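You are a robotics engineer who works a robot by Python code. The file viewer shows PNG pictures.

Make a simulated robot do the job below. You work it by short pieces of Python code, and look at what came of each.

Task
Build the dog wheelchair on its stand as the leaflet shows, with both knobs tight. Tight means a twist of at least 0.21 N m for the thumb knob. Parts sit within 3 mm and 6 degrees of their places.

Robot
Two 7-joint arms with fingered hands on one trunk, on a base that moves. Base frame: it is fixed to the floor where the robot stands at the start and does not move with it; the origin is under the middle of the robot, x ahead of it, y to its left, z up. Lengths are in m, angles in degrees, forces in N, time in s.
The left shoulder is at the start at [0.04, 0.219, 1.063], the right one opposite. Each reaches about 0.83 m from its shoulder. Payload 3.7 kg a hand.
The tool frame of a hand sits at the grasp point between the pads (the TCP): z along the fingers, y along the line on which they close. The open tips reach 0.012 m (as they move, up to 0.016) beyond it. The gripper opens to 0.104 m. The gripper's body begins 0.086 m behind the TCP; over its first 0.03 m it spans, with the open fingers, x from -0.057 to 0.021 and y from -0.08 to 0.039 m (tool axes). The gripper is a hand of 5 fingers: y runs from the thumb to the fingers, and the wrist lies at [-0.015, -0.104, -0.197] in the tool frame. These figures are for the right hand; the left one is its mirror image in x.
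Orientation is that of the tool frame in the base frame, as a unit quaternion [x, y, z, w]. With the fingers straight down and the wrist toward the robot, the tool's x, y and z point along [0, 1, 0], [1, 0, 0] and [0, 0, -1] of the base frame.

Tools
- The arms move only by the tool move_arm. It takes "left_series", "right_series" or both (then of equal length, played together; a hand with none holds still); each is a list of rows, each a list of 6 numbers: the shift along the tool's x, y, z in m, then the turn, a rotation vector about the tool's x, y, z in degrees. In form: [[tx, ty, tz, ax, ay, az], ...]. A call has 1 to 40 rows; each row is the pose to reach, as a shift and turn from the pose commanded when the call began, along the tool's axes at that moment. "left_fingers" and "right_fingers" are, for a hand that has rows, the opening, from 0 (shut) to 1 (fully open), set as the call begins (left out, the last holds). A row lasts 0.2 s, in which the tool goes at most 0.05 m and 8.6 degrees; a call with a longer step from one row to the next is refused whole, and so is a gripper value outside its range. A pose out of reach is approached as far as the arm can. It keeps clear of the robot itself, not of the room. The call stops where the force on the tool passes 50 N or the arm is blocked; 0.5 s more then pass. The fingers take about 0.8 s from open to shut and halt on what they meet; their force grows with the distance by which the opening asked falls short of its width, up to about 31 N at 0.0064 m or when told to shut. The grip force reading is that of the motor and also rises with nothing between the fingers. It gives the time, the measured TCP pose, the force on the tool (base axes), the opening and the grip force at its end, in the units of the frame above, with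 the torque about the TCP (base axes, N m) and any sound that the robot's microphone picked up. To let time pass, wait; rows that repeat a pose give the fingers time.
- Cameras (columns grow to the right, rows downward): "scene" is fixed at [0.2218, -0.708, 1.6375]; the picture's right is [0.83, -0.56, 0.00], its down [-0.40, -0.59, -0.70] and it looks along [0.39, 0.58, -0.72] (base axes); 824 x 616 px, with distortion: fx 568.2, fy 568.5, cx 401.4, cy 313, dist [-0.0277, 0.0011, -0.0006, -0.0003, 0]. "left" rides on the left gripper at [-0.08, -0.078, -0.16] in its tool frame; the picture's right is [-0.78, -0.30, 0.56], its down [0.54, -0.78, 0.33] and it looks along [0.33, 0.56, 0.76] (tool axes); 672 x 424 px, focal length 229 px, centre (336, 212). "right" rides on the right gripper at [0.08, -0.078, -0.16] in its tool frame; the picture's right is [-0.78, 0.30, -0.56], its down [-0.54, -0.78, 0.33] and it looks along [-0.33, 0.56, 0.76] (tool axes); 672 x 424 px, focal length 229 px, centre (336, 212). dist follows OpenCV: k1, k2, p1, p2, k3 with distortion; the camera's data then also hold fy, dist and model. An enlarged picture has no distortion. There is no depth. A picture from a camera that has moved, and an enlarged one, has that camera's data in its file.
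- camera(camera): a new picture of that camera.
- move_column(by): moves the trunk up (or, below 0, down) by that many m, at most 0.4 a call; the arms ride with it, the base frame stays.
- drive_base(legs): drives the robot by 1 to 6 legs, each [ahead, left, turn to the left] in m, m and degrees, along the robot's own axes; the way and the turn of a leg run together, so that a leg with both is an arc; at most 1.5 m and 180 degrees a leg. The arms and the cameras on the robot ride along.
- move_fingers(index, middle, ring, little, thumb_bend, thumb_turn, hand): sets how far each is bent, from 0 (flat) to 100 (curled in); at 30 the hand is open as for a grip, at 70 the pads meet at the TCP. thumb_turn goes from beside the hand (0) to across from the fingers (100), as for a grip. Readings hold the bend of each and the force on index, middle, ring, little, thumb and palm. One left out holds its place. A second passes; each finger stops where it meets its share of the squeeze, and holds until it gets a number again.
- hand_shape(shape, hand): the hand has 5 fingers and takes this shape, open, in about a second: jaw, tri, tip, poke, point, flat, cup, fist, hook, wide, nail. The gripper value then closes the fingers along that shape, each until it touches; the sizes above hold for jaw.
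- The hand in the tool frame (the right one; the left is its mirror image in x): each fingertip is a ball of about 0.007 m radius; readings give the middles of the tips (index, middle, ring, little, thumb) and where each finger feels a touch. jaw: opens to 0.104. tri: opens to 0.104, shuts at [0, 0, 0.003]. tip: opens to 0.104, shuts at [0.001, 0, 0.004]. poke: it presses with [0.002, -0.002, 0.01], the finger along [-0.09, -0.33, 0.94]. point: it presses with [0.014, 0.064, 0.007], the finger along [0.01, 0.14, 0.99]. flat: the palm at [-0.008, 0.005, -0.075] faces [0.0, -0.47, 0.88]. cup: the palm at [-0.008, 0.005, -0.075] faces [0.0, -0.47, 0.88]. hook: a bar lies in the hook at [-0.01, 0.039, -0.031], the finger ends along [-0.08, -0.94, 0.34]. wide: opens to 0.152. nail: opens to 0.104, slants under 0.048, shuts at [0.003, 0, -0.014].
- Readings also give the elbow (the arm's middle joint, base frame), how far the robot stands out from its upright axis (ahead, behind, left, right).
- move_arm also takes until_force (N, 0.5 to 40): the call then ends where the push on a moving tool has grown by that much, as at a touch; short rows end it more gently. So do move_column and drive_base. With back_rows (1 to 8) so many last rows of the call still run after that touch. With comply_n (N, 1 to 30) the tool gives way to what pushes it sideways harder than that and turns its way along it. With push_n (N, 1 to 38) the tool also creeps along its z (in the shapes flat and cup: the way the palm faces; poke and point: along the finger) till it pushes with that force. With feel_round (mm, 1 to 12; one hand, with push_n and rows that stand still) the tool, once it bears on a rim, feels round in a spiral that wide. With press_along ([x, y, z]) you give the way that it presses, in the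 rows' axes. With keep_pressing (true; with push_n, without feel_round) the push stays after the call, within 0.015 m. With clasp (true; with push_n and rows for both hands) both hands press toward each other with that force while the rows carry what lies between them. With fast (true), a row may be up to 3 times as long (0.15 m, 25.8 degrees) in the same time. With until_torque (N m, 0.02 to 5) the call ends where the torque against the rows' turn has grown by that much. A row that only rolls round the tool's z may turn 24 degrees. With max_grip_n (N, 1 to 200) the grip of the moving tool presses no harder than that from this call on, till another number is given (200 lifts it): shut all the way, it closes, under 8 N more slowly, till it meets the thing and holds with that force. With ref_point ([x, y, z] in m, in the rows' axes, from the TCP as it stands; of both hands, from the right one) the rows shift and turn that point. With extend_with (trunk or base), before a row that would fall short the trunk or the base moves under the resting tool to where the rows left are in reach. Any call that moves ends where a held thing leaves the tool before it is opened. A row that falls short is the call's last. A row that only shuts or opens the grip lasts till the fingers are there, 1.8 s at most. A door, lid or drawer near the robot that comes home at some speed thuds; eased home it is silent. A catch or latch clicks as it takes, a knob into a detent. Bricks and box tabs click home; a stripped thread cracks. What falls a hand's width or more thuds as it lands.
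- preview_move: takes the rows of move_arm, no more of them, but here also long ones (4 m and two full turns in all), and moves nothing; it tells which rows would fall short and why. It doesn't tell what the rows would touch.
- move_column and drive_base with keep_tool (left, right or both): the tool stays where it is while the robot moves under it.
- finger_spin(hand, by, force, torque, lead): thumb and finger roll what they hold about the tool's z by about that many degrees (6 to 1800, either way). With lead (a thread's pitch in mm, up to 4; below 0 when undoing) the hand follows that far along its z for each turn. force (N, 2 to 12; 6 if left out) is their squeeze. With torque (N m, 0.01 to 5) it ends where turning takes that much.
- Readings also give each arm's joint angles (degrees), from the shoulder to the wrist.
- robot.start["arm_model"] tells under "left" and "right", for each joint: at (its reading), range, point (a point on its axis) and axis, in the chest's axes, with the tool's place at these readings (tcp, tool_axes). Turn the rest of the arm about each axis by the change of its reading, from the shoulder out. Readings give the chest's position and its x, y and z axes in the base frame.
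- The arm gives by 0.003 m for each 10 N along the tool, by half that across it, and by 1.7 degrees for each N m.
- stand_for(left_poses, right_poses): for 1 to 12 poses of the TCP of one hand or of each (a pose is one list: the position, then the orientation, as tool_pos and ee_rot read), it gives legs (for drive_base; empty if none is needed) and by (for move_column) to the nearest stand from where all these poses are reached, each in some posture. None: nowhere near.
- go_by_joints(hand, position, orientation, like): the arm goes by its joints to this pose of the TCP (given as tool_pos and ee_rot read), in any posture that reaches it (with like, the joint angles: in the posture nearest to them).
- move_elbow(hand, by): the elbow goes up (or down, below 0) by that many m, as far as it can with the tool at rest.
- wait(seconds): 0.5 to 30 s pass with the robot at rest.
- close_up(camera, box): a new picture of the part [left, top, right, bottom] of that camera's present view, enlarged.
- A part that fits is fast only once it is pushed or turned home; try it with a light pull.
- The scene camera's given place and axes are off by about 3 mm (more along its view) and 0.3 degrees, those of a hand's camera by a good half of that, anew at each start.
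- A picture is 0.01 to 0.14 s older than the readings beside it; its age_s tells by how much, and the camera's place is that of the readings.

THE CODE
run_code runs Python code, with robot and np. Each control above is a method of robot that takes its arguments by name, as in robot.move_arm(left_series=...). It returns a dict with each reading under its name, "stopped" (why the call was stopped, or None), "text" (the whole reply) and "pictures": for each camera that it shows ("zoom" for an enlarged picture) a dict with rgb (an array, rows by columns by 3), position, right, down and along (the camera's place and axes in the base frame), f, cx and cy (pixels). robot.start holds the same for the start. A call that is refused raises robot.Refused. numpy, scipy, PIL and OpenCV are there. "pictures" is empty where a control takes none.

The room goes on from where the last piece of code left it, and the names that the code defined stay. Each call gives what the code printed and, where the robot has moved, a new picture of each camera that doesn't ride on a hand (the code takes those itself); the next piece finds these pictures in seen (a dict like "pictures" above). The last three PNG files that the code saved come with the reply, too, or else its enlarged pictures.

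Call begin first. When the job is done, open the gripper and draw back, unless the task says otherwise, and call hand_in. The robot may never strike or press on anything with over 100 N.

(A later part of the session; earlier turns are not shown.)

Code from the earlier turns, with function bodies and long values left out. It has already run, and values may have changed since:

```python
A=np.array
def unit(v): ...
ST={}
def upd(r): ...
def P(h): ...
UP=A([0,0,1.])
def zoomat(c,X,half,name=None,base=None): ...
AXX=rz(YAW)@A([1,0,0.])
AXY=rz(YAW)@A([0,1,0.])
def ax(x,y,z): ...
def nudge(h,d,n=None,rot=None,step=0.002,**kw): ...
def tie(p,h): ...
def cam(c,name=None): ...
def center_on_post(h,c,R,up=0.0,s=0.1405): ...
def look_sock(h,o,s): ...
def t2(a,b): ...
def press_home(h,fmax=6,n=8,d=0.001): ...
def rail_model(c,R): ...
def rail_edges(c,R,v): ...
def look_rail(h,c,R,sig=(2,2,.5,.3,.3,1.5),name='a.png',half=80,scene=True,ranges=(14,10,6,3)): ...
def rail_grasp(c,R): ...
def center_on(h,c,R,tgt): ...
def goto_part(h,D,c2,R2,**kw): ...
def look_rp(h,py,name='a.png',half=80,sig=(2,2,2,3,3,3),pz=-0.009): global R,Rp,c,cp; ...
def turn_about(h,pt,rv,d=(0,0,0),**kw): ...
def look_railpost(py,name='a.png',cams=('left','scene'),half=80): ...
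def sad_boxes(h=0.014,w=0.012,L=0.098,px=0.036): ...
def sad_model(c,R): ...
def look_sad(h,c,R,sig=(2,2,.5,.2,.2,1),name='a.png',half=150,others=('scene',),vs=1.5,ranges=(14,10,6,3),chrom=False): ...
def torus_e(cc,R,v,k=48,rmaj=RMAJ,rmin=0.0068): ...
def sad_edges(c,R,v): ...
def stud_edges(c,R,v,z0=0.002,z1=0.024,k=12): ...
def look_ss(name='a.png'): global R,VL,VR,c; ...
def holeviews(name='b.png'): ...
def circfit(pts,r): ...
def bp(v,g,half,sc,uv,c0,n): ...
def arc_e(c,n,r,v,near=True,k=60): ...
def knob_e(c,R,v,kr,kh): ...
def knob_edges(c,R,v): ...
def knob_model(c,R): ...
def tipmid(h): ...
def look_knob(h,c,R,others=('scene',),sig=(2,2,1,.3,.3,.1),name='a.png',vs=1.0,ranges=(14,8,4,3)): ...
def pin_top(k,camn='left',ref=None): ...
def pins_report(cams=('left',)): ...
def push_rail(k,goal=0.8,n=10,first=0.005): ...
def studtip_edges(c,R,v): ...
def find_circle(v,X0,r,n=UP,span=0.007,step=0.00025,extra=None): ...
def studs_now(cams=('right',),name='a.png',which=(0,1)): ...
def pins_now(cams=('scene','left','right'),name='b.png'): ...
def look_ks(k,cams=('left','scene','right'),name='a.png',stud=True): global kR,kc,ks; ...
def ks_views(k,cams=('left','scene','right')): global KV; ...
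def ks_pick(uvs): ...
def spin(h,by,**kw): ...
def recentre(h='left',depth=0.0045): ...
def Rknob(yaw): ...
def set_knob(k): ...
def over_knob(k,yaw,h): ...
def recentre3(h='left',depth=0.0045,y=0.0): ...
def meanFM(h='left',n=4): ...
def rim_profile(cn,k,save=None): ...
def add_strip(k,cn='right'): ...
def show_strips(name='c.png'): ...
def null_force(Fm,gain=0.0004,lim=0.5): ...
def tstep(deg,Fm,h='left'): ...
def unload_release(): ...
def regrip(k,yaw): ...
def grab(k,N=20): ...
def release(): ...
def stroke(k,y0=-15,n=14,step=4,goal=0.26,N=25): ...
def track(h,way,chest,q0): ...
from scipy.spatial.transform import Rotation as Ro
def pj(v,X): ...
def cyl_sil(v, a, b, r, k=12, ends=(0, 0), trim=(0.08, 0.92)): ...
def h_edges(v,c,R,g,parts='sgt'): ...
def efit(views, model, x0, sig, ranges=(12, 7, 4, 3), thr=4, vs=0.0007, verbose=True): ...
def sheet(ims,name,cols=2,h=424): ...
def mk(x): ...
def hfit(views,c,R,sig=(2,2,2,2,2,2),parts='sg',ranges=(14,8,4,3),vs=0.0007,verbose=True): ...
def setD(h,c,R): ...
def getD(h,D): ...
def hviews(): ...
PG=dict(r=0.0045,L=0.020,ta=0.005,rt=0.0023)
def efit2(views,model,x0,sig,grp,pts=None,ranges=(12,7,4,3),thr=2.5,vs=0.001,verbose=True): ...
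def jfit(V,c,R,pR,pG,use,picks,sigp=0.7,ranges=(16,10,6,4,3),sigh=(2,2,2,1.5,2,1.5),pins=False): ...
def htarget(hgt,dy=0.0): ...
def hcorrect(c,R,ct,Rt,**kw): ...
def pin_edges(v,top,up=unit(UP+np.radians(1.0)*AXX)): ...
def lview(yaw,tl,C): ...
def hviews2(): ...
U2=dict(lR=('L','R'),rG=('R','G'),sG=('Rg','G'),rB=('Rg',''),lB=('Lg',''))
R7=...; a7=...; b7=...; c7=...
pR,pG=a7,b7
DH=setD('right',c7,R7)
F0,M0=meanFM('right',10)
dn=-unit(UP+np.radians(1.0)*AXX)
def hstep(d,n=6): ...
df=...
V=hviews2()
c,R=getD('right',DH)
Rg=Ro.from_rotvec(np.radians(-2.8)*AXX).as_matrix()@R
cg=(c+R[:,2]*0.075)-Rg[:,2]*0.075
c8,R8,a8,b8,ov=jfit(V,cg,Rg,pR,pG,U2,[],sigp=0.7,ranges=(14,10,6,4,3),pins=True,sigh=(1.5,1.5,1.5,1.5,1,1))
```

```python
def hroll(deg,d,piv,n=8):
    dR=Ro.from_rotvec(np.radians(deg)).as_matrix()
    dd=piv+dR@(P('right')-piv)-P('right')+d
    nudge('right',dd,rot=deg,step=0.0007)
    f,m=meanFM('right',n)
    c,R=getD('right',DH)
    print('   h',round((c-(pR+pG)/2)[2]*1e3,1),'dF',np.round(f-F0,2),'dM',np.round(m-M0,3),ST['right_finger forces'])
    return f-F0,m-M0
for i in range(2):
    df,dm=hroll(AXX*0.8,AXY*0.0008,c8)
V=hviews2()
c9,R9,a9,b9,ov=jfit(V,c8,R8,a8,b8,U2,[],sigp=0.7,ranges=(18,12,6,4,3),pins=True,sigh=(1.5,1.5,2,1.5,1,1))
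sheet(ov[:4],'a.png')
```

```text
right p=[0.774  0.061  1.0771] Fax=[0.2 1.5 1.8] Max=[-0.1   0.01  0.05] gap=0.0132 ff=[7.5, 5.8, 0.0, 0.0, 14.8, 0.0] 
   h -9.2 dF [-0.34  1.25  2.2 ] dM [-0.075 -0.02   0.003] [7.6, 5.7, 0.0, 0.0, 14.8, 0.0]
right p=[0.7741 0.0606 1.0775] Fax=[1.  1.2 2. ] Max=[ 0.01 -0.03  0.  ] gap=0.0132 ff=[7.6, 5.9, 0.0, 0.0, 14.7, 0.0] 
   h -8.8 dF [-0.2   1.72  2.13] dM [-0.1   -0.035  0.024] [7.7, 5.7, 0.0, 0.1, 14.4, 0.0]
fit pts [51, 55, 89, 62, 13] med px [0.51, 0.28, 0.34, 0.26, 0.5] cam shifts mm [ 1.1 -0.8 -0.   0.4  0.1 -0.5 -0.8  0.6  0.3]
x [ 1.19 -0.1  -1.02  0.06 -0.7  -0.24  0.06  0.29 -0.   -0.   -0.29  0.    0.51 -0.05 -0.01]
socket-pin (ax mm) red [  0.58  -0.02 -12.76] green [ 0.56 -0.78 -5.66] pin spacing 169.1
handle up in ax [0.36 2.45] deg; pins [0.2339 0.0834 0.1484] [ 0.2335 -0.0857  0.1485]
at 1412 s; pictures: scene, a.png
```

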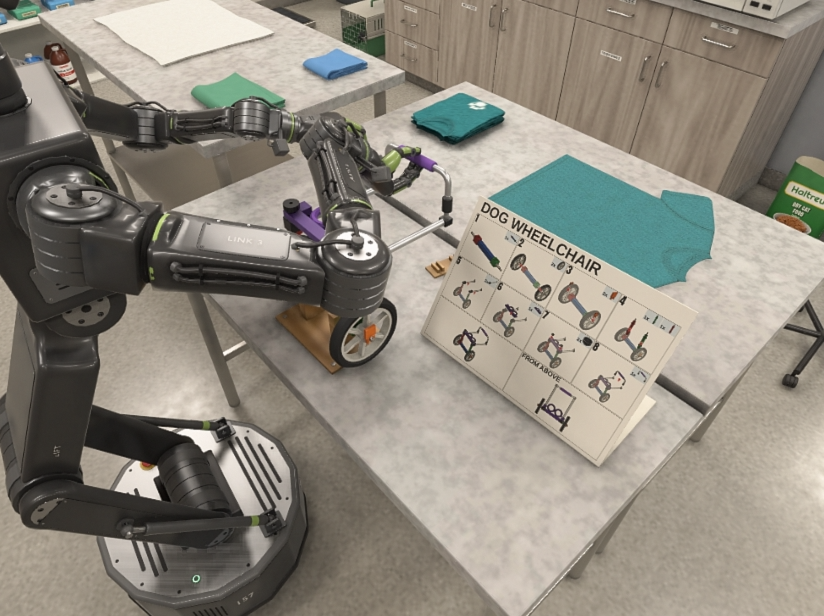

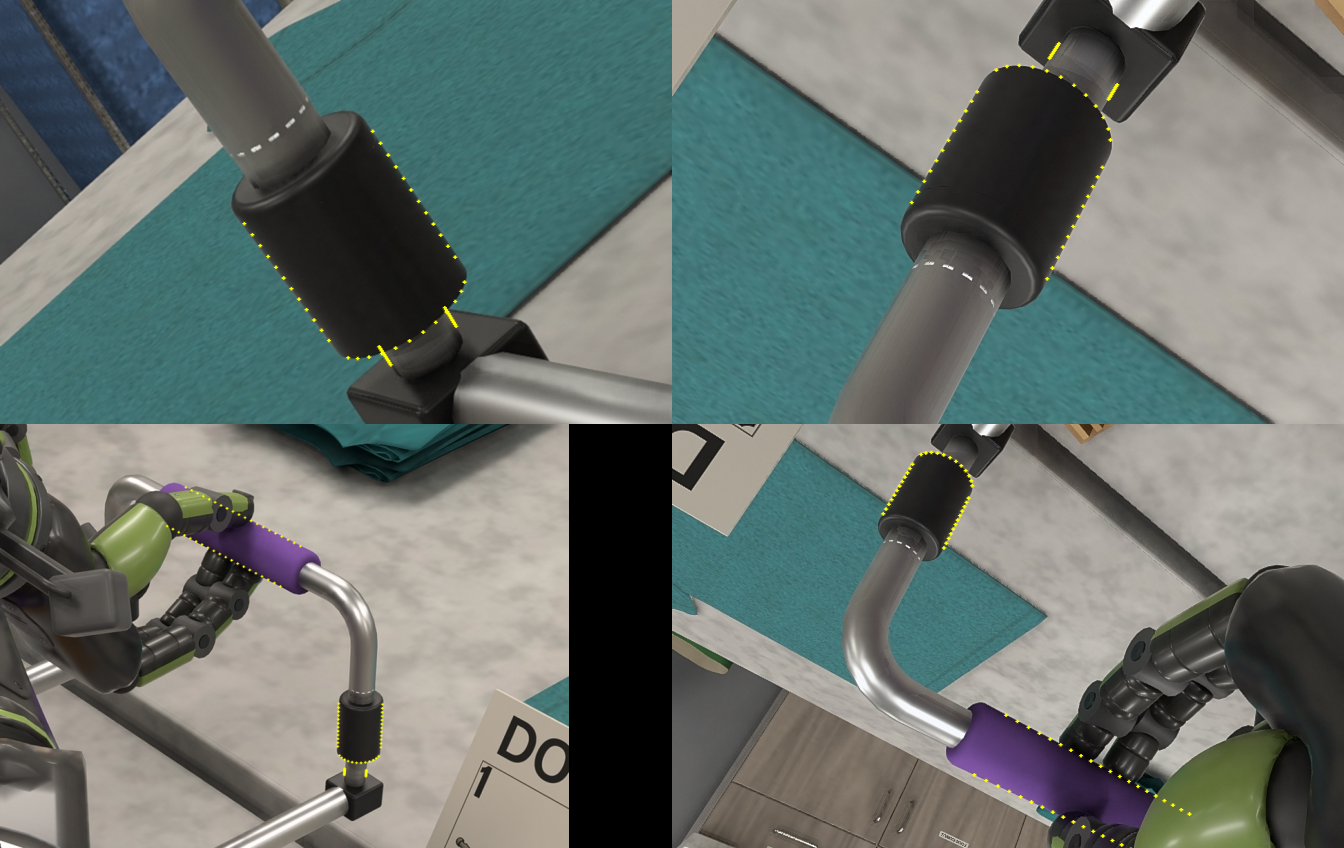

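```python
for i in range(5):
    df,dm=hroll(AXX*0.0,AXY*0.001,c9)
    if df[1]<0.3: break
V=hviews2()
c9,R9,a9,b9,ov=jfit(V,c9,R9,a9,b9,U2,[],sigp=0.7,ranges=(18,12,6,4,3),pins=True,sigh=(1.5,1.5,2,1.5,1,1))
sheet(ov[:4],'a.png')
```

```text
right p=[0.7741 0.0611 1.0779] Fax=[0.5 0.2 0.8] Max=[-0.12  0.02  0.01] gap=0.0131 ff=[7.4, 5.8, 0.1, 0.1, 14.3, 0.0] 
   h -8.3 dF [-0.14 -0.11  1.89] dM [-0.115 -0.012  0.016] [7.6, 5.8, 0.0, 0.0, 14.2, 0.1]
fit pts [51, 56, 88, 63, 13] med px [0.52, 0.24, 0.33, 0.26, 0.46] cam shifts mm [ 0.9 -0.7  0.3 -0.2  0.2 -0.8 -0.7  0.7  0.5]
x [ 0.03  0.22 -0.16 -0.11  0.04 -0.14  0.04  0.12 -0.   -0.06 -0.08  0.   -0.09  0.31  0.  ]
socket-pin (ax mm) red [  0.82  -0.24 -13.08] green [ 0.53 -0.81 -5.67] pin spacing 169.3
handle up in ax [0.43 2.56] deg; pins [0.2339 0.0839 0.1484] [ 0.2334 -0.0854  0.1485]
at 1415 s; pictures: scene, a.png
```

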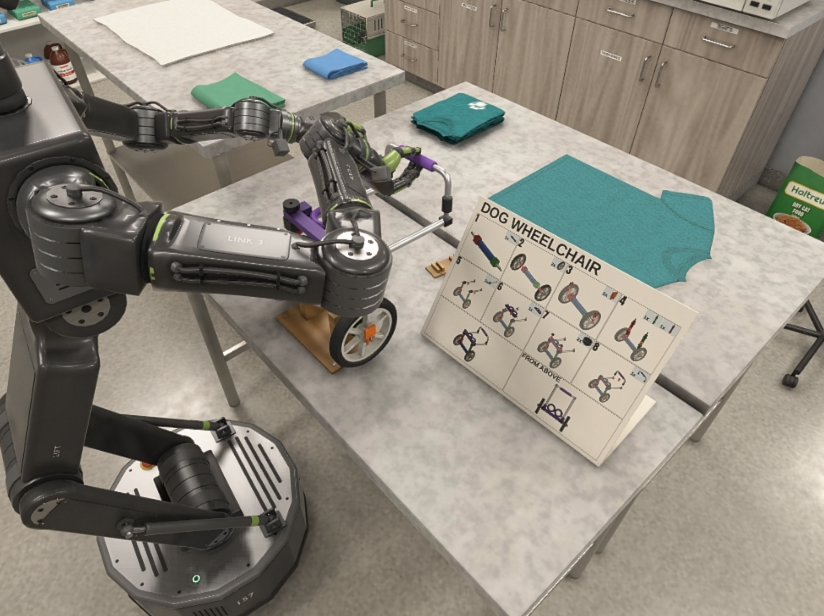

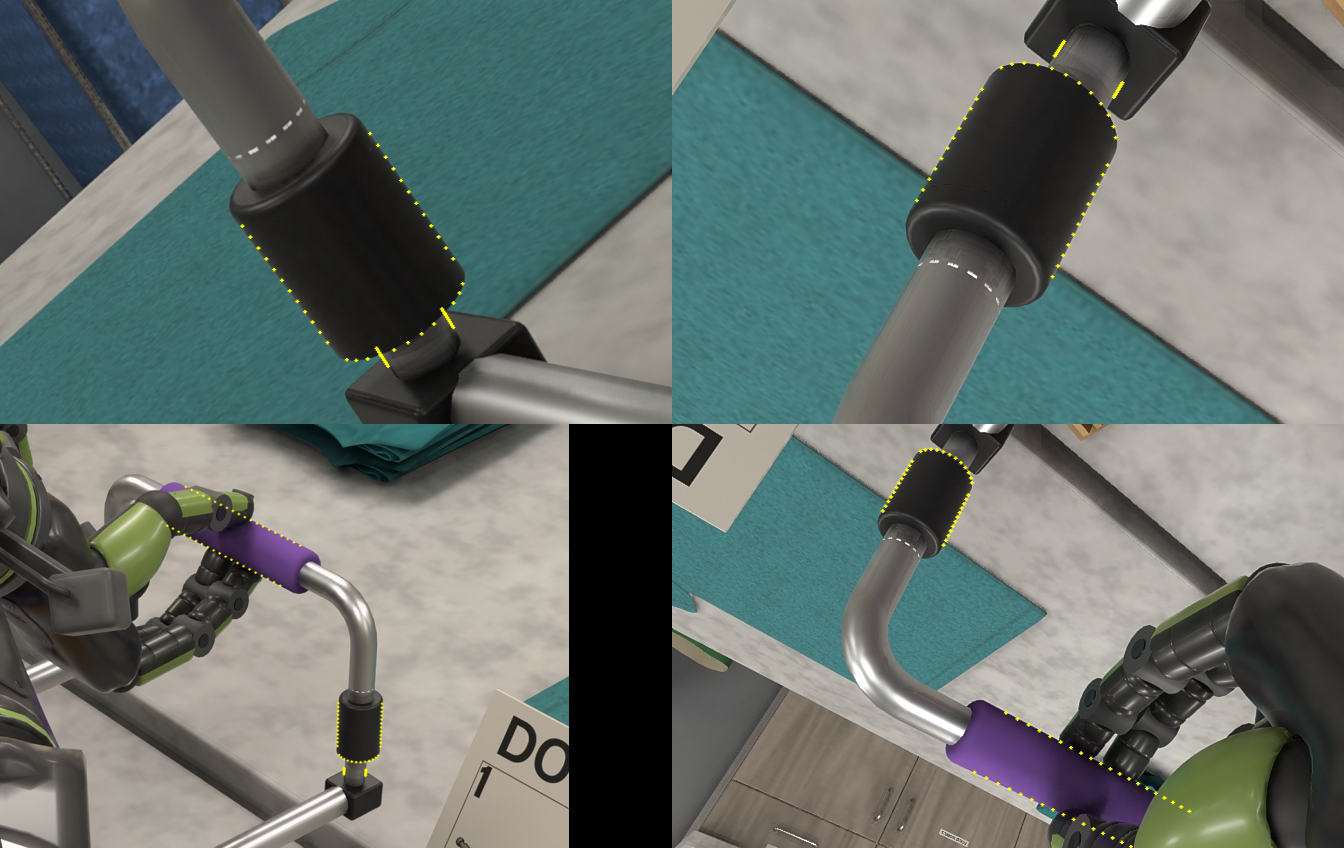

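```python
for i in range(5):
    lat=np.clip(df*A([1,1,0])*0.0003,-0.0006,0.0006)
    df,dm=hroll(AXX*0.9,dn*0.0005+lat,c9+UP*0.075,n=6)
    if df[2]>3.8 or abs(dm[0])<0.04: break
V=hviews2()
c9,R9,a9,b9,ov=jfit(V,c9,R9,a9,b9,U2,[],sigp=0.7,ranges=(24,16,10,6,4,3),pins=False,sigh=(1.5,1.5,3,2,1,1))
sheet(ov[:4],'a.png')
```

```text
right p=[0.7733 0.062  1.0764] Fax=[-0.6 -2.1 -1.2] Max=[-0.17  0.01  0.  ] gap=0.0125 ff=[7.9, 6.3, 0.1, 0.0, 13.2, 0.0] 
   >> heard: pop
   h -9.7 dF [ 0.37 -1.71  0.26] dM [-0.112 -0.024  0.02 ] [8.2, 5.8, 0.0, 0.1, 13.8, 0.0]
right p=[0.7735 0.0615 1.0765] Fax=[-1.1 -1.   0.1] Max=[-0.07 -0.04  0.04] gap=0.0119 ff=[8.0, 6.1, 0.0, 0.0, 13.6, 0.0] 
   h -9.8 dF [ 0.09 -1.22  0.31] dM [-0.058 -0.034  0.007] [8.0, 5.9, 0.0, 0.1, 13.6, 0.1]
right p=[0.7738 0.0624 1.0762] Fax=[ 0.  -1.6 -0.8] Max=[-0.06 -0.    0.01] gap=0.0119 ff=[7.7, 6.3, 0.1, 0.1, 13.7, 0.0] 
   h -10.1 dF [-0.18 -1.51  0.03] dM [-0.112 -0.003  0.017] [8.3, 6.6, 0.1, 0.0, 13.9, 0.0]
right p=[0.7727 0.0612 1.0767] Fax=[-0.5 -1.9 -0.6] Max=[-0.08  0.04 -0.03] gap=0.013 ff=[8.2, 6.8, 0.1, 0.1, 13.9, 0.0] 
   h -9.1 dF [-0.36 -0.91 -0.19] dM [-0.118 -0.006  0.007] [8.1, 6.9, 0.1, 0.0, 13.8, 0.1]
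right p=[0.7726 0.0607 1.0762] Fax=[-0.7 -1.5 -1.1] Max=[-0.13  0.02  0.05] gap=0.013 ff=[7.8, 7.1, 0.0, 0.0, 13.9, 0.0] 
   h -9.8 dF [-0.36 -1.39  0.05] dM [-0.118  0.011  0.012] [7.9, 6.8, 0.0, 0.0, 13.7, 0.0]
fit pts [36, 36, 70, 62, 12] med px [0.61, 0.49, 0.45, 0.26, 0.92] cam shifts mm [ 0.7 -0.4 -0.5 -0.4  0.6 -0.2 -0.9  0.8  0.4]
x [-1.27  2.35 -2.56  3.48  0.7   0.02 -0.   -0.   -0.   -0.    0.    0.   -0.    0.    0.  ]
socket-pin (ax mm) red [ -0.18   2.32 -10.39] green [ -0.4    1.61 -13.48] pin spacing 169.3
handle up in ax [ 0.69 -0.98] deg; pins [0.2339 0.0839 0.1484] [ 0.2334 -0.0854  0.1485]
at 1428 s; pictures: scene, a.png
```

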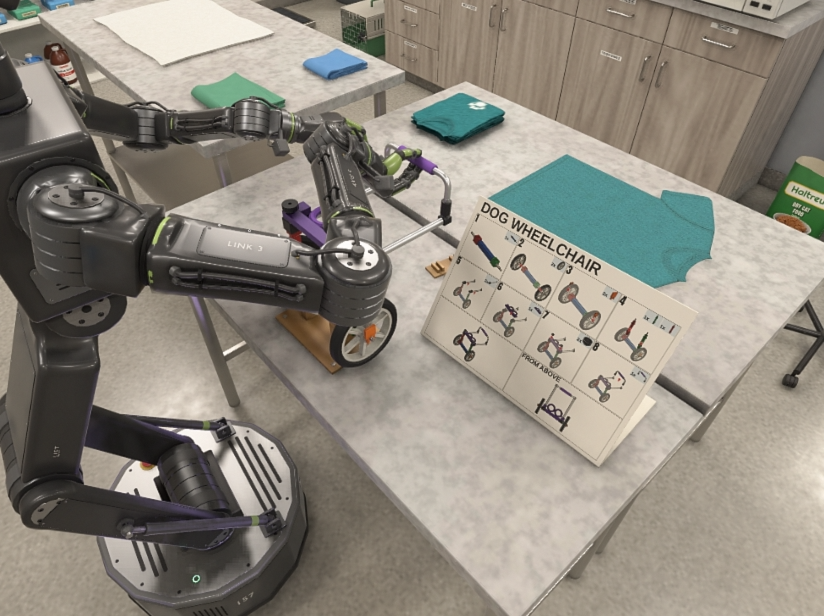

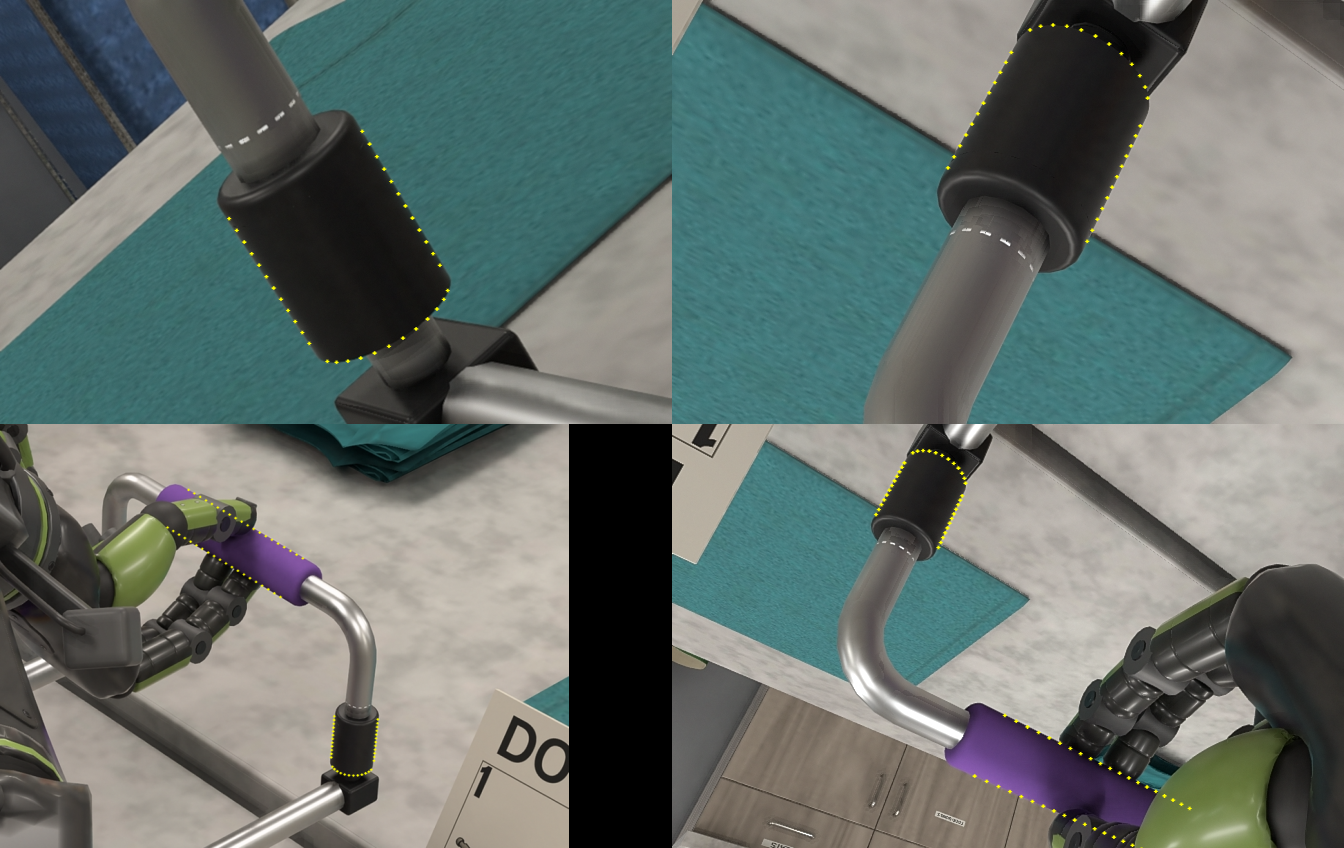

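```python
for i in range(4):
    df,dm=hroll(-AXX*0.7,np.zeros(3),P('right'),n=6)
    if df[1]>-0.35 and dm[0]>-0.04: break
for i in range(4):
    lat=np.clip(df*A([1,1,0])*0.0004,-0.0006,0.0006)
    df,dm=hroll(AXX*0,dn*0.0015+lat,P('right'),n=6)
    if df[2]>2.0: break
V=hviews2()
c9,R9,a9,b9,ov=jfit(V,c9-UP*0.005,R9,a9,b9,U2,[],sigp=0.7,ranges=(24,16,10,6,4,3),pins=False,sigh=(1.5,1.5,3,2,1,1))
sheet([V[k]['rgb'] for k in ('lR','rG','sG','rB')],'a.png')
```

```text
right p=[0.7735 0.0591 1.0757] Fax=[-0.3 -1.2 -1.6] Max=[-0.09 -0.01  0.03] gap=0.0129 ff=[8.3, 6.1, 0.0, 0.0, 13.3, 0.1] 
   h -10.3 dF [-0.23 -0.91 -0.09] dM [-0.105 -0.003  0.025] [8.1, 6.1, 0.1, 0.0, 13.3, 0.0]
right p=[0.7735 0.0615 1.0765] Fax=[-0.1 -1.1 -0.5] Max=[-0.09  0.01 -0.02] gap=0.0129 ff=[8.2, 6.0, 0.0, 0.1, 13.4, 0.0] 
   h -10.0 dF [-0.11 -1.86  0.55] dM [-0.093  0.006  0.02 ] [8.3, 6.0, 0.0, 0.0, 13.4, 0.0]
right p=[0.7735 0.0617 1.0768] Fax=[ 0.2 -1.  -1. ] Max=[-0.09  0.04 -0.01] gap=0.0129 ff=[8.6, 5.7, 0.0, 0.1, 13.3, 0.1] 
   h -9.5 dF [-0.39 -0.84  0.53] dM [-0.068 -0.008  0.02 ] [9.1, 5.5, 0.0, 0.0, 13.5, 0.0]
right p=[0.7735 0.062  1.077 ] Fax=[-0.1 -0.9  0.1] Max=[-0.02  0.    0.  ] gap=0.0125 ff=[9.2, 5.3, 0.0, 0.1, 13.4, 0.0] 
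   h -9.1 dF [-0.01 -0.21  0.2 ] dM [-0.027 -0.016  0.042] [9.0, 5.6, 0.0, 0.0, 13.5, 0.0]
right p=[0.7728 0.0611 1.0745] Fax=[-0.  -0.1 -0.7] Max=[ 0.01 -0.02  0.03] gap=0.0125 ff=[9.0, 5.5, 0.2, 0.0, 13.7, 0.0] 
   h -11.9 dF [-0.06 -0.02  0.25] dM [ 0.002 -0.043  0.039] [9.0, 5.6, 0.0, 0.0, 13.8, 0.1]
right p=[0.7747 0.0604 1.0725] Fax=[ 0.2 -0.6  0.4] Max=[ 0.    0.   -0.02] gap=0.0125 ff=[9.0, 5.5, 0.1, 0.0, 13.7, 0.0] 
   h -13.7 dF [ 0.46 -0.16  0.46] dM [-0.007 -0.041  0.03 ] [9.7, 5.5, 0.1, 0.0, 14.3, 0.1]
right p=[0.7741 0.061  1.0707] Fax=[ 1.5 -0.5 -0.2] Max=[-0.03 -0.04 -0.01] gap=0.0132 ff=[9.5, 5.6, 0.0, 0.0, 14.4, 0.1] 
   h -15.7 dF [0.41 0.13 0.58] dM [-0.007 -0.049  0.03 ] [9.0, 5.6, 0.1, 0.0, 13.7, 0.0]
right p=[0.7736 0.0614 1.0692] Fax=[-0.1  0.   0.1] Max=[-0.06  0.02  0.01] gap=0.0132 ff=[8.9, 5.3, 0.0, 0.0, 13.7, 0.0] 
   h -17.5 dF [-0.04  0.08  0.25] dM [ 0.003 -0.038  0.037] [8.5, 4.8, 0.0, 0.0, 12.6, 0.0]
fit pts [36, 36, 68, 64, 9] med px [0.08, 0.54, 0.47, 0.23, 0.25] cam shifts mm [ 0.6 -0.5  0.8  0.4  0.5 -0.7 -0.6  0.  -0.1]
x [ 0.92  0.25 -1.04 -0.49 -0.17  0.28  0.   -0.   -0.   -0.   -0.   -0.    0.   -0.   -0.  ]
socket-pin (ax mm) red [  0.35   2.46 -17.19] green [  0.97   1.73 -18.76] pin spacing 169.3
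handle up in ax [ 0.59 -0.47] deg; pins [0.2339 0.0839 0.1484] [ 0.2334 -0.0854  0.1485]
at 1449 s; pictures: scene, a.png
```

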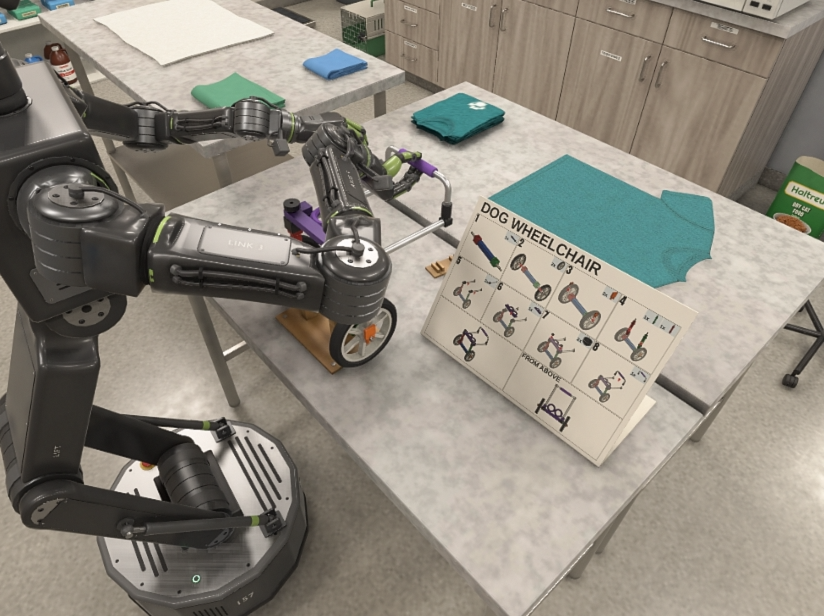

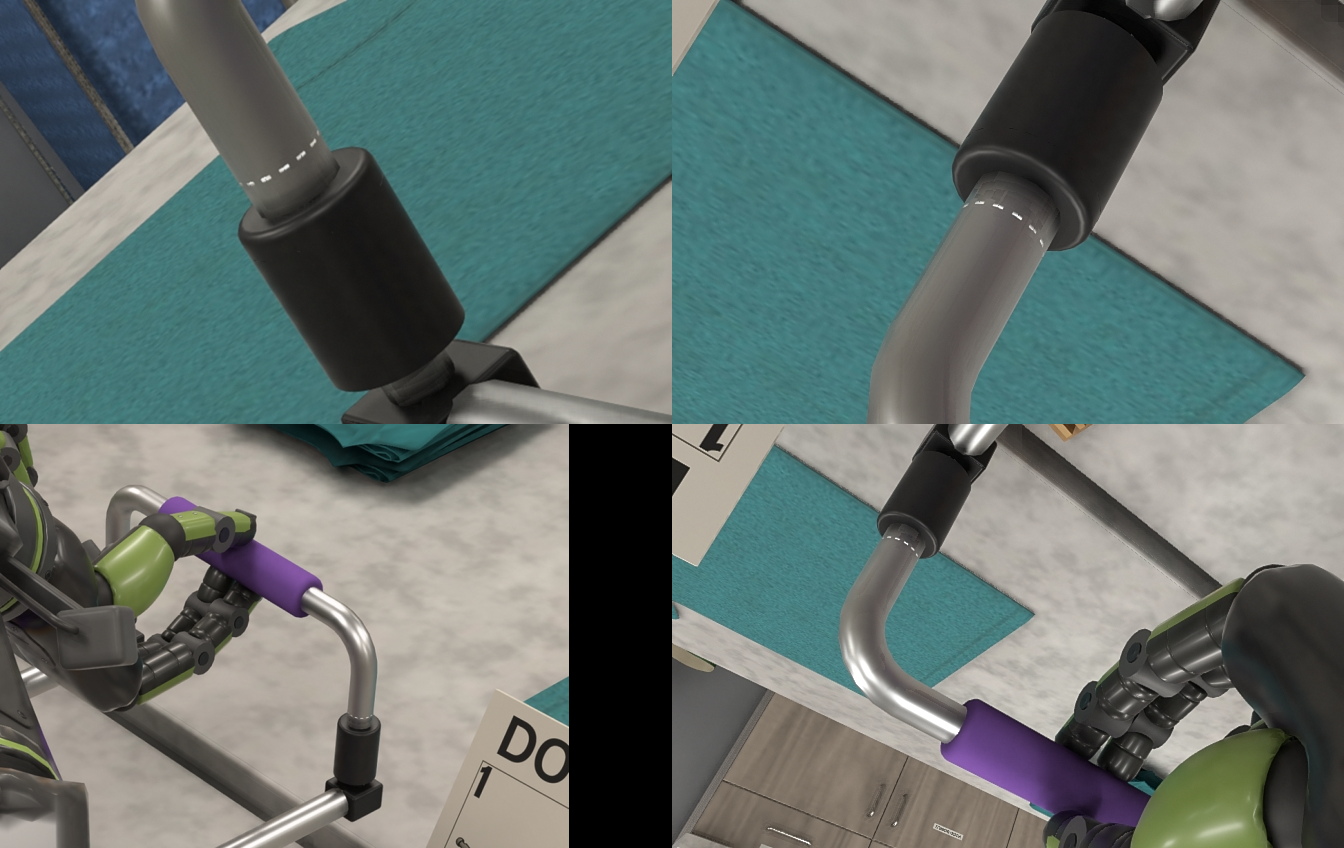

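```python
for i in range(7):
    lat=np.clip(df*A([1,1,0])*0.0004,-0.0006,0.0006)
    df,dm=hroll(AXX*0,dn*0.0013+lat,P('right'),n=5)
    if df[2]>2.5: break
V=hviews2()
V['lR']=zoomat('left',pR-UP*0.02,56); V['rG']=zoomat('right',pG-UP*0.02,56); V['sG']=zoomat('scene',pG-UP*0.0,69)
sheet([V[k]['rgb'] for k in ('lR','rG','sG','rB')],'a.png')
```

```text
right p=[0.7734 0.0618 1.0671] Fax=[ 1.  -0.   0.2] Max=[0.01 0.01 0.01] gap=0.0114 ff=[8.5, 5.0, 0.0, 0.0, 12.7, 0.0] 
   h -19.3 dF [0.46 0.07 0.14] dM [-0.011 -0.011  0.037] [8.6, 5.1, 0.2, 0.0, 12.7, 0.1]
right p=[0.7742 0.0618 1.065 ] Fax=[ 0.2 -0.2 -0.7] Max=[ 0.01 -0.05  0.  ] gap=0.0114 ff=[8.5, 4.9, 0.0, 0.0, 12.7, 0.0] 
   h -21.3 dF [0.06 0.29 0.3 ] dM [-0.011 -0.023  0.011] [8.5, 4.8, 0.0, 0.2, 12.6, 0.0]
right p=[0.7728 0.061  1.0641] Fax=[ 0.1  0.1 -0.1] Max=[-0.02 -0.03  0.  ] gap=0.0121 ff=[8.6, 5.3, 0.0, 0.0, 13.5, 0.1] 
   h -22.2 dF [0.14 0.05 0.38] dM [-0.021 -0.053 -0.003] [8.6, 5.5, 0.0, 0.1, 13.5, 0.0]
right p=[0.7728 0.061  1.0638] Fax=[ 0.2 -0.2 -0.4] Max=[-0.05 -0.01 -0.03] gap=0.0121 ff=[8.7, 5.3, 0.0, 0.0, 13.5, 0.0] 
   h -22.5 dF [0.32 0.05 0.32] dM [-0.027 -0.027 -0.009] [8.6, 5.3, 0.0, 0.0, 13.5, 0.0]
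right p=[0.7752 0.0628 1.0633] Fax=[ 0.4 -0.   0.4] Max=[ 0.02 -0.02 -0.02] gap=0.0121 ff=[8.6, 5.5, 0.1, 0.0, 13.5, 0.0] 
   h -23.2 dF [ 0.34 -0.27  0.32] dM [-0.007 -0.019  0.003] [8.8, 5.4, 0.0, 0.1, 13.4, 0.0]
right p=[0.7752 0.0604 1.0619] Fax=[ 0.6 -0.5 -0.4] Max=[-0.05 -0.07  0.01] gap=0.0133 ff=[8.6, 5.0, 0.1, 0.0, 13.6, 0.0] 
   h -24.5 dF [0.5  0.41 0.48] dM [ 0.005 -0.057  0.015] [8.1, 5.5, 0.0, 0.1, 13.4, 0.0]
right p=[0.7761 0.062  1.06  ] Fax=[ 0.5 -0.7  0.9] Max=[-0.01 -0.05  0.02] gap=0.0135 ff=[7.7, 5.2, 0.0, 0.0, 13.8, 0.0] 
   h -26.0 dF [0.3  0.21 1.16] dM [-0.009 -0.029  0.029] [7.7, 5.4, 0.0, 0.0, 13.5, 0.0]
at 1465 s; pictures: scene, a.png
```

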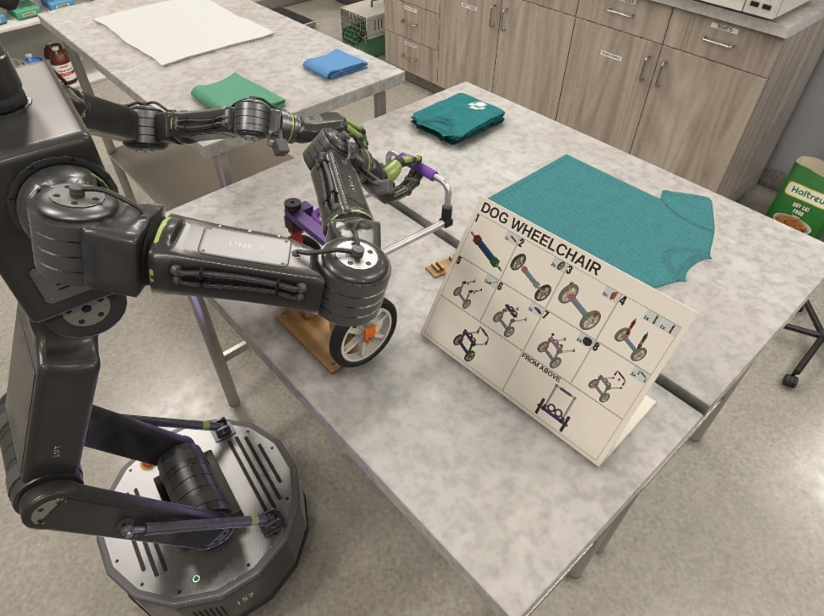

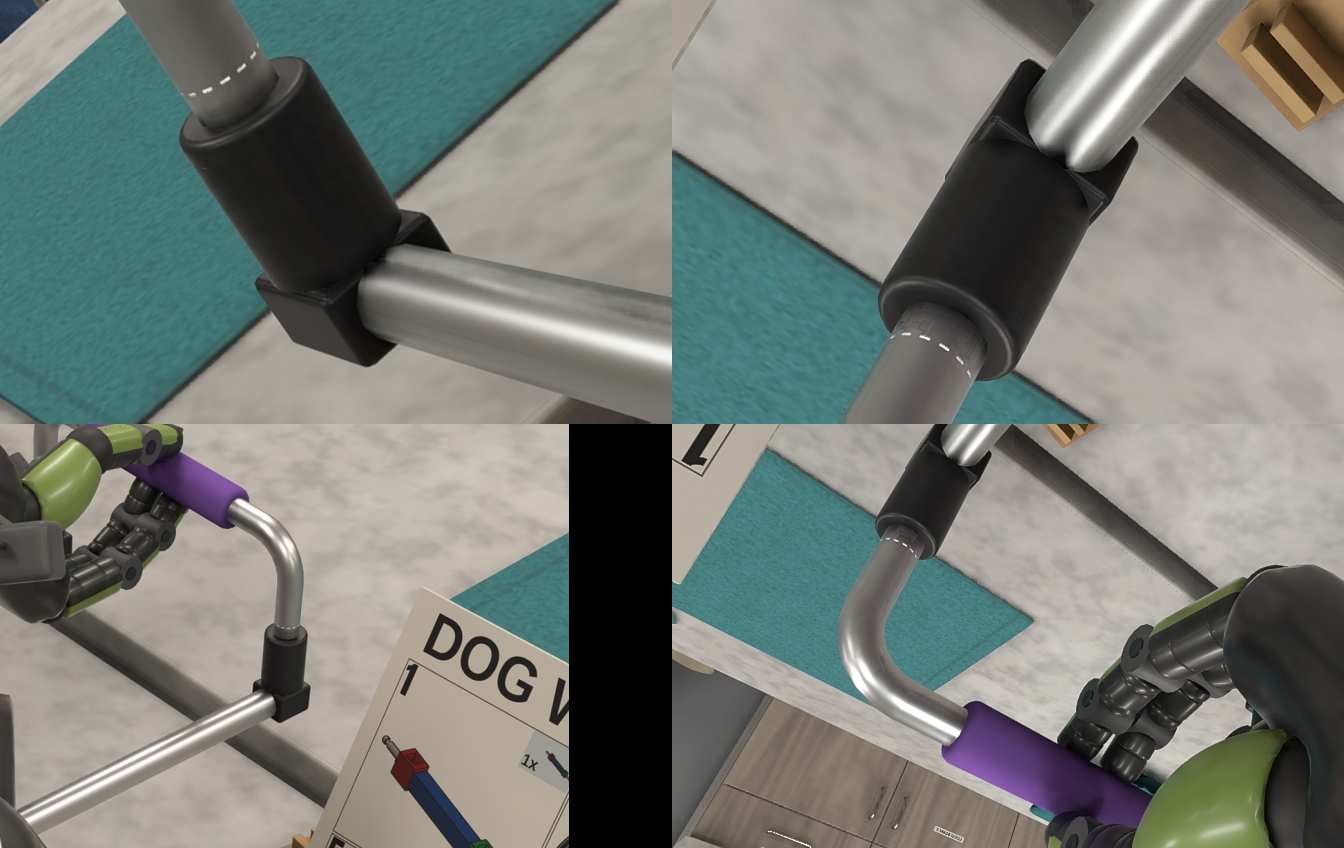

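```python
for i in range(8):
    lat=np.clip(df*A([1,1,0])*0.0004,-0.0006,0.0006)
    ST['heard']=None
    df,dm=hroll(AXX*0,dn*0.0011+lat,P('right'),n=4)
    if df[2]>5.5 or ST.get('heard'): break
V=hviews2()
V['lR']=zoomat('left',pR-UP*0.02,56); V['rG']=zoomat('right',pG-UP*0.02,56); V['sG']=zoomat('scene',pG-UP*0.0,69)
sheet([V[k]['rgb'] for k in ('lR','rG','sG','rB')],'a.png')
```

```text
right p=[0.7757 0.0621 1.0596] Fax=[ 2.5 -0.3  2.6] Max=[-0.02 -0.01  0.  ] gap=0.0134 ff=[6.7, 4.8, 0.0, 0.0, 13.8, 0.0] 
   h -26.8 dF [1.62 0.04 3.43] dM [-0.028 -0.056  0.024] [6.5, 4.7, 0.0, 0.1, 13.9, 0.1]
right p=[0.775  0.0617 1.0592] Fax=[1.  0.3 3.1] Max=[-0.05 -0.06  0.02] gap=0.0134 ff=[6.5, 4.6, 0.1, 0.0, 14.2, 0.0] 
   h -27.1 dF [ 1.52 -0.09  3.56] dM [-0.025 -0.058  0.024] [6.5, 4.4, 0.0, 0.0, 14.2, 0.1]
right p=[0.7747 0.0611 1.0586] Fax=[1.4 0.3 4.1] Max=[-0.03 -0.02 -0.03] gap=0.0134 ff=[6.5, 4.2, 0.0, 0.1, 14.8, 0.1] 
   h -27.9 dF [0.89 0.11 5.13] dM [-0.042 -0.026  0.007] [6.3, 5.0, 0.1, 0.0, 15.2, 0.0]
right p=[0.7756 0.0622 1.0594] Fax=[ 1.3 -0.9  3.9] Max=[-0.05 -0.02 -0.02] gap=0.012 ff=[6.2, 4.8, 0.0, 0.0, 15.3, 0.0] 
   h -27.0 dF [ 0.62 -0.01  5.26] dM [-0.042 -0.036  0.017] [6.2, 4.7, 0.0, 0.0, 15.4, 0.1]
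right p=[0.7764 0.0623 1.0566] Fax=[ 1.6 -1.1  6.1] Max=[-0.09 -0.06 -0.02] gap=0.0123 ff=[5.9, 4.5, 0.1, 0.1, 15.8, 0.0] 
   h -29.4 dF [ 0.76 -0.49  5.78] dM [-0.045 -0.046  0.02 ] [6.0, 4.2, 0.1, 0.1, 15.4, 0.0]
at 1474 s; pictures: scene, a.png
```

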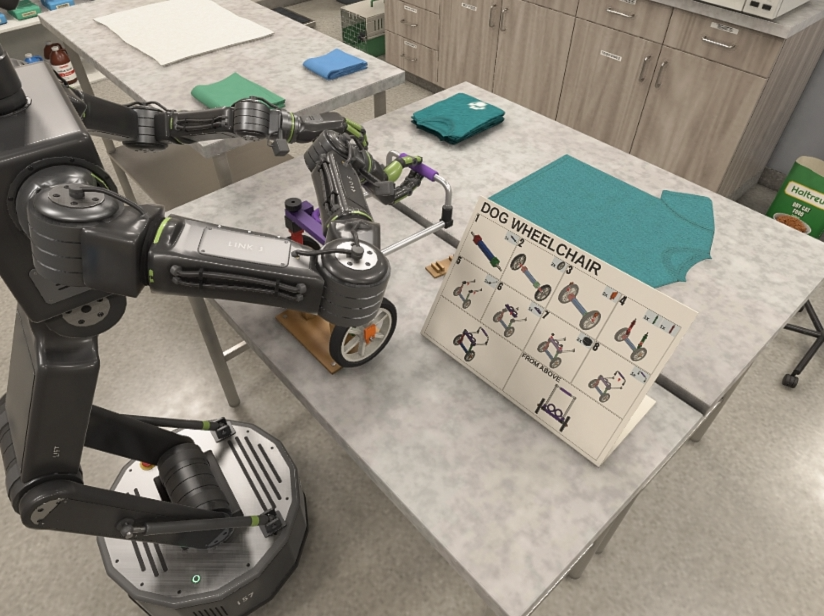

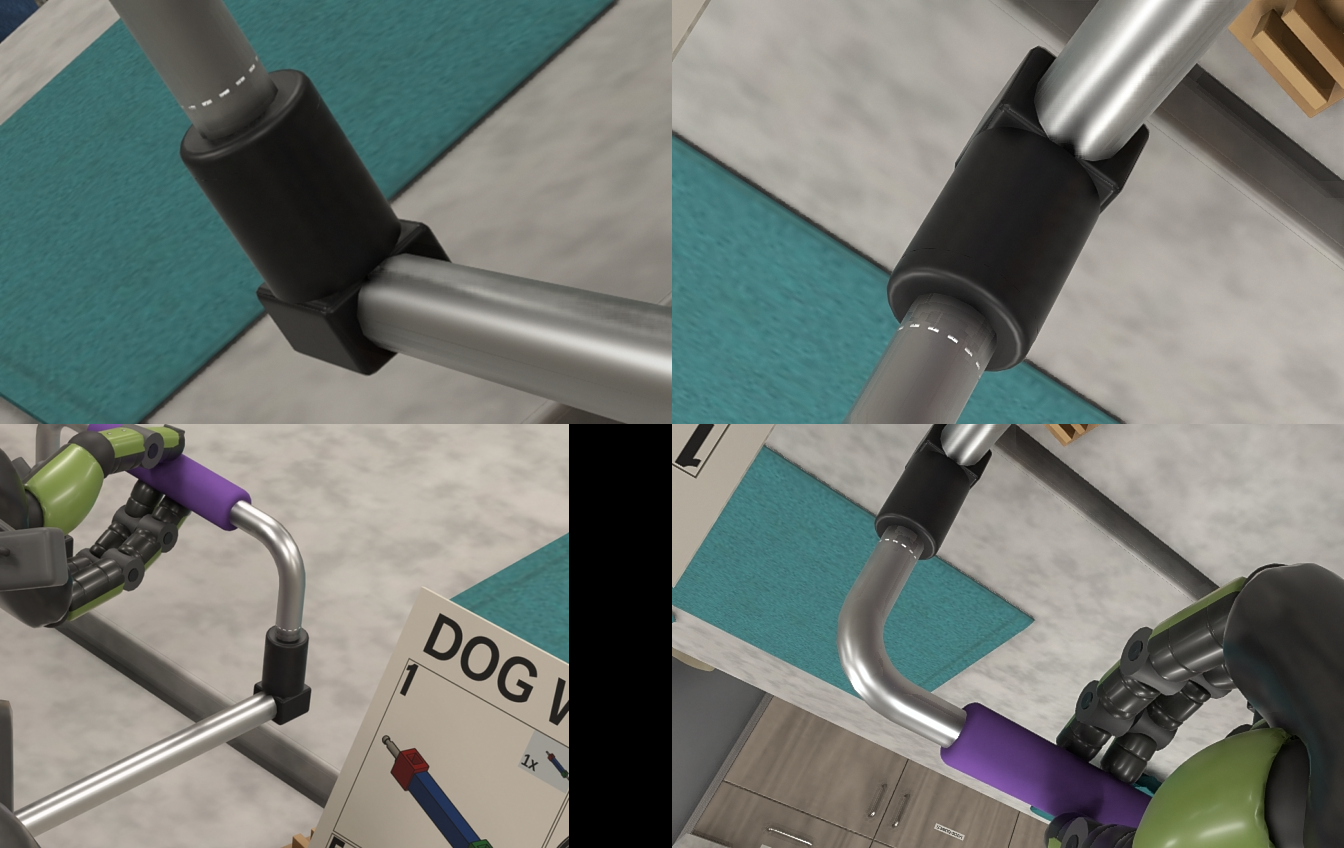

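```python
SOUNDS=[]
if 'upd0' not in globals():
    upd0=upd
    def upd(r):
        if isinstance(r,dict) and r.get('heard'):
            SOUNDS.append((r.get('t'),r['heard'])); print('   ** HEARD',r.get('t'),r['heard'])
        return upd0(r)
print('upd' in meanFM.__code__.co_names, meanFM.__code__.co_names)
ims=[]
for i in range(5):
    lat=np.clip(df*A([1,1,0])*0.0003,-0.0006,0.0006)
    df,dm=hroll(AXX*0,-dn*0.002+lat,P('right'),n=4)
    if i>=1: ims.append(zoomat('left',pR-UP*0.02,56)['rgb'])
    if df[2]<-2.0: break
sheet(ims,'a.png')
zoomat('scene',pG,69,'b.png');
```

```text
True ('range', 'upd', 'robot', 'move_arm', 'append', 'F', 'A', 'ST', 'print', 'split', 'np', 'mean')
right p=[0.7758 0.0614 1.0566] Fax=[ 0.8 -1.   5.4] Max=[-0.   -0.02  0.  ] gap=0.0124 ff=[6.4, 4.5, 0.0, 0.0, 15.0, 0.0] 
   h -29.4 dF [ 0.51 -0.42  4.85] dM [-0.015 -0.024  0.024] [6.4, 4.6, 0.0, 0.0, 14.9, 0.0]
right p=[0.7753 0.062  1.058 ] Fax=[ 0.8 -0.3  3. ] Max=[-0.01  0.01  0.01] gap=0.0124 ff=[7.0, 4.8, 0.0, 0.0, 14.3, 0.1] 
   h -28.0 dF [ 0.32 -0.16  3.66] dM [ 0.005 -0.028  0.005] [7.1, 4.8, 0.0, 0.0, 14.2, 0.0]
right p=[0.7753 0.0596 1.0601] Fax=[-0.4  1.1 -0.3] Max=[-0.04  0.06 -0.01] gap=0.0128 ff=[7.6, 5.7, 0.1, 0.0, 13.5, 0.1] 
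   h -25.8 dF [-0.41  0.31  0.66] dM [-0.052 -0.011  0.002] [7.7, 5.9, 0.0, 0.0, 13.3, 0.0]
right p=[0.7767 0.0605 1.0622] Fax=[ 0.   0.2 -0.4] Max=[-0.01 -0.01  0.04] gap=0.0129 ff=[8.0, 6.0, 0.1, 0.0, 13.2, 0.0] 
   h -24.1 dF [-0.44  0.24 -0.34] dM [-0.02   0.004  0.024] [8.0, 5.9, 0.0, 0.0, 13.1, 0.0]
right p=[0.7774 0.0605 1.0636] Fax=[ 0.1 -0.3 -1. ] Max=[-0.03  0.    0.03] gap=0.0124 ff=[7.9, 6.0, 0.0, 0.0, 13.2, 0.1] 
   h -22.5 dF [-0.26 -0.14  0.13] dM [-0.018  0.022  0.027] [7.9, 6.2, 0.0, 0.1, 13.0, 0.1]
at 1485 s; pictures: scene, a.png, b.png
```

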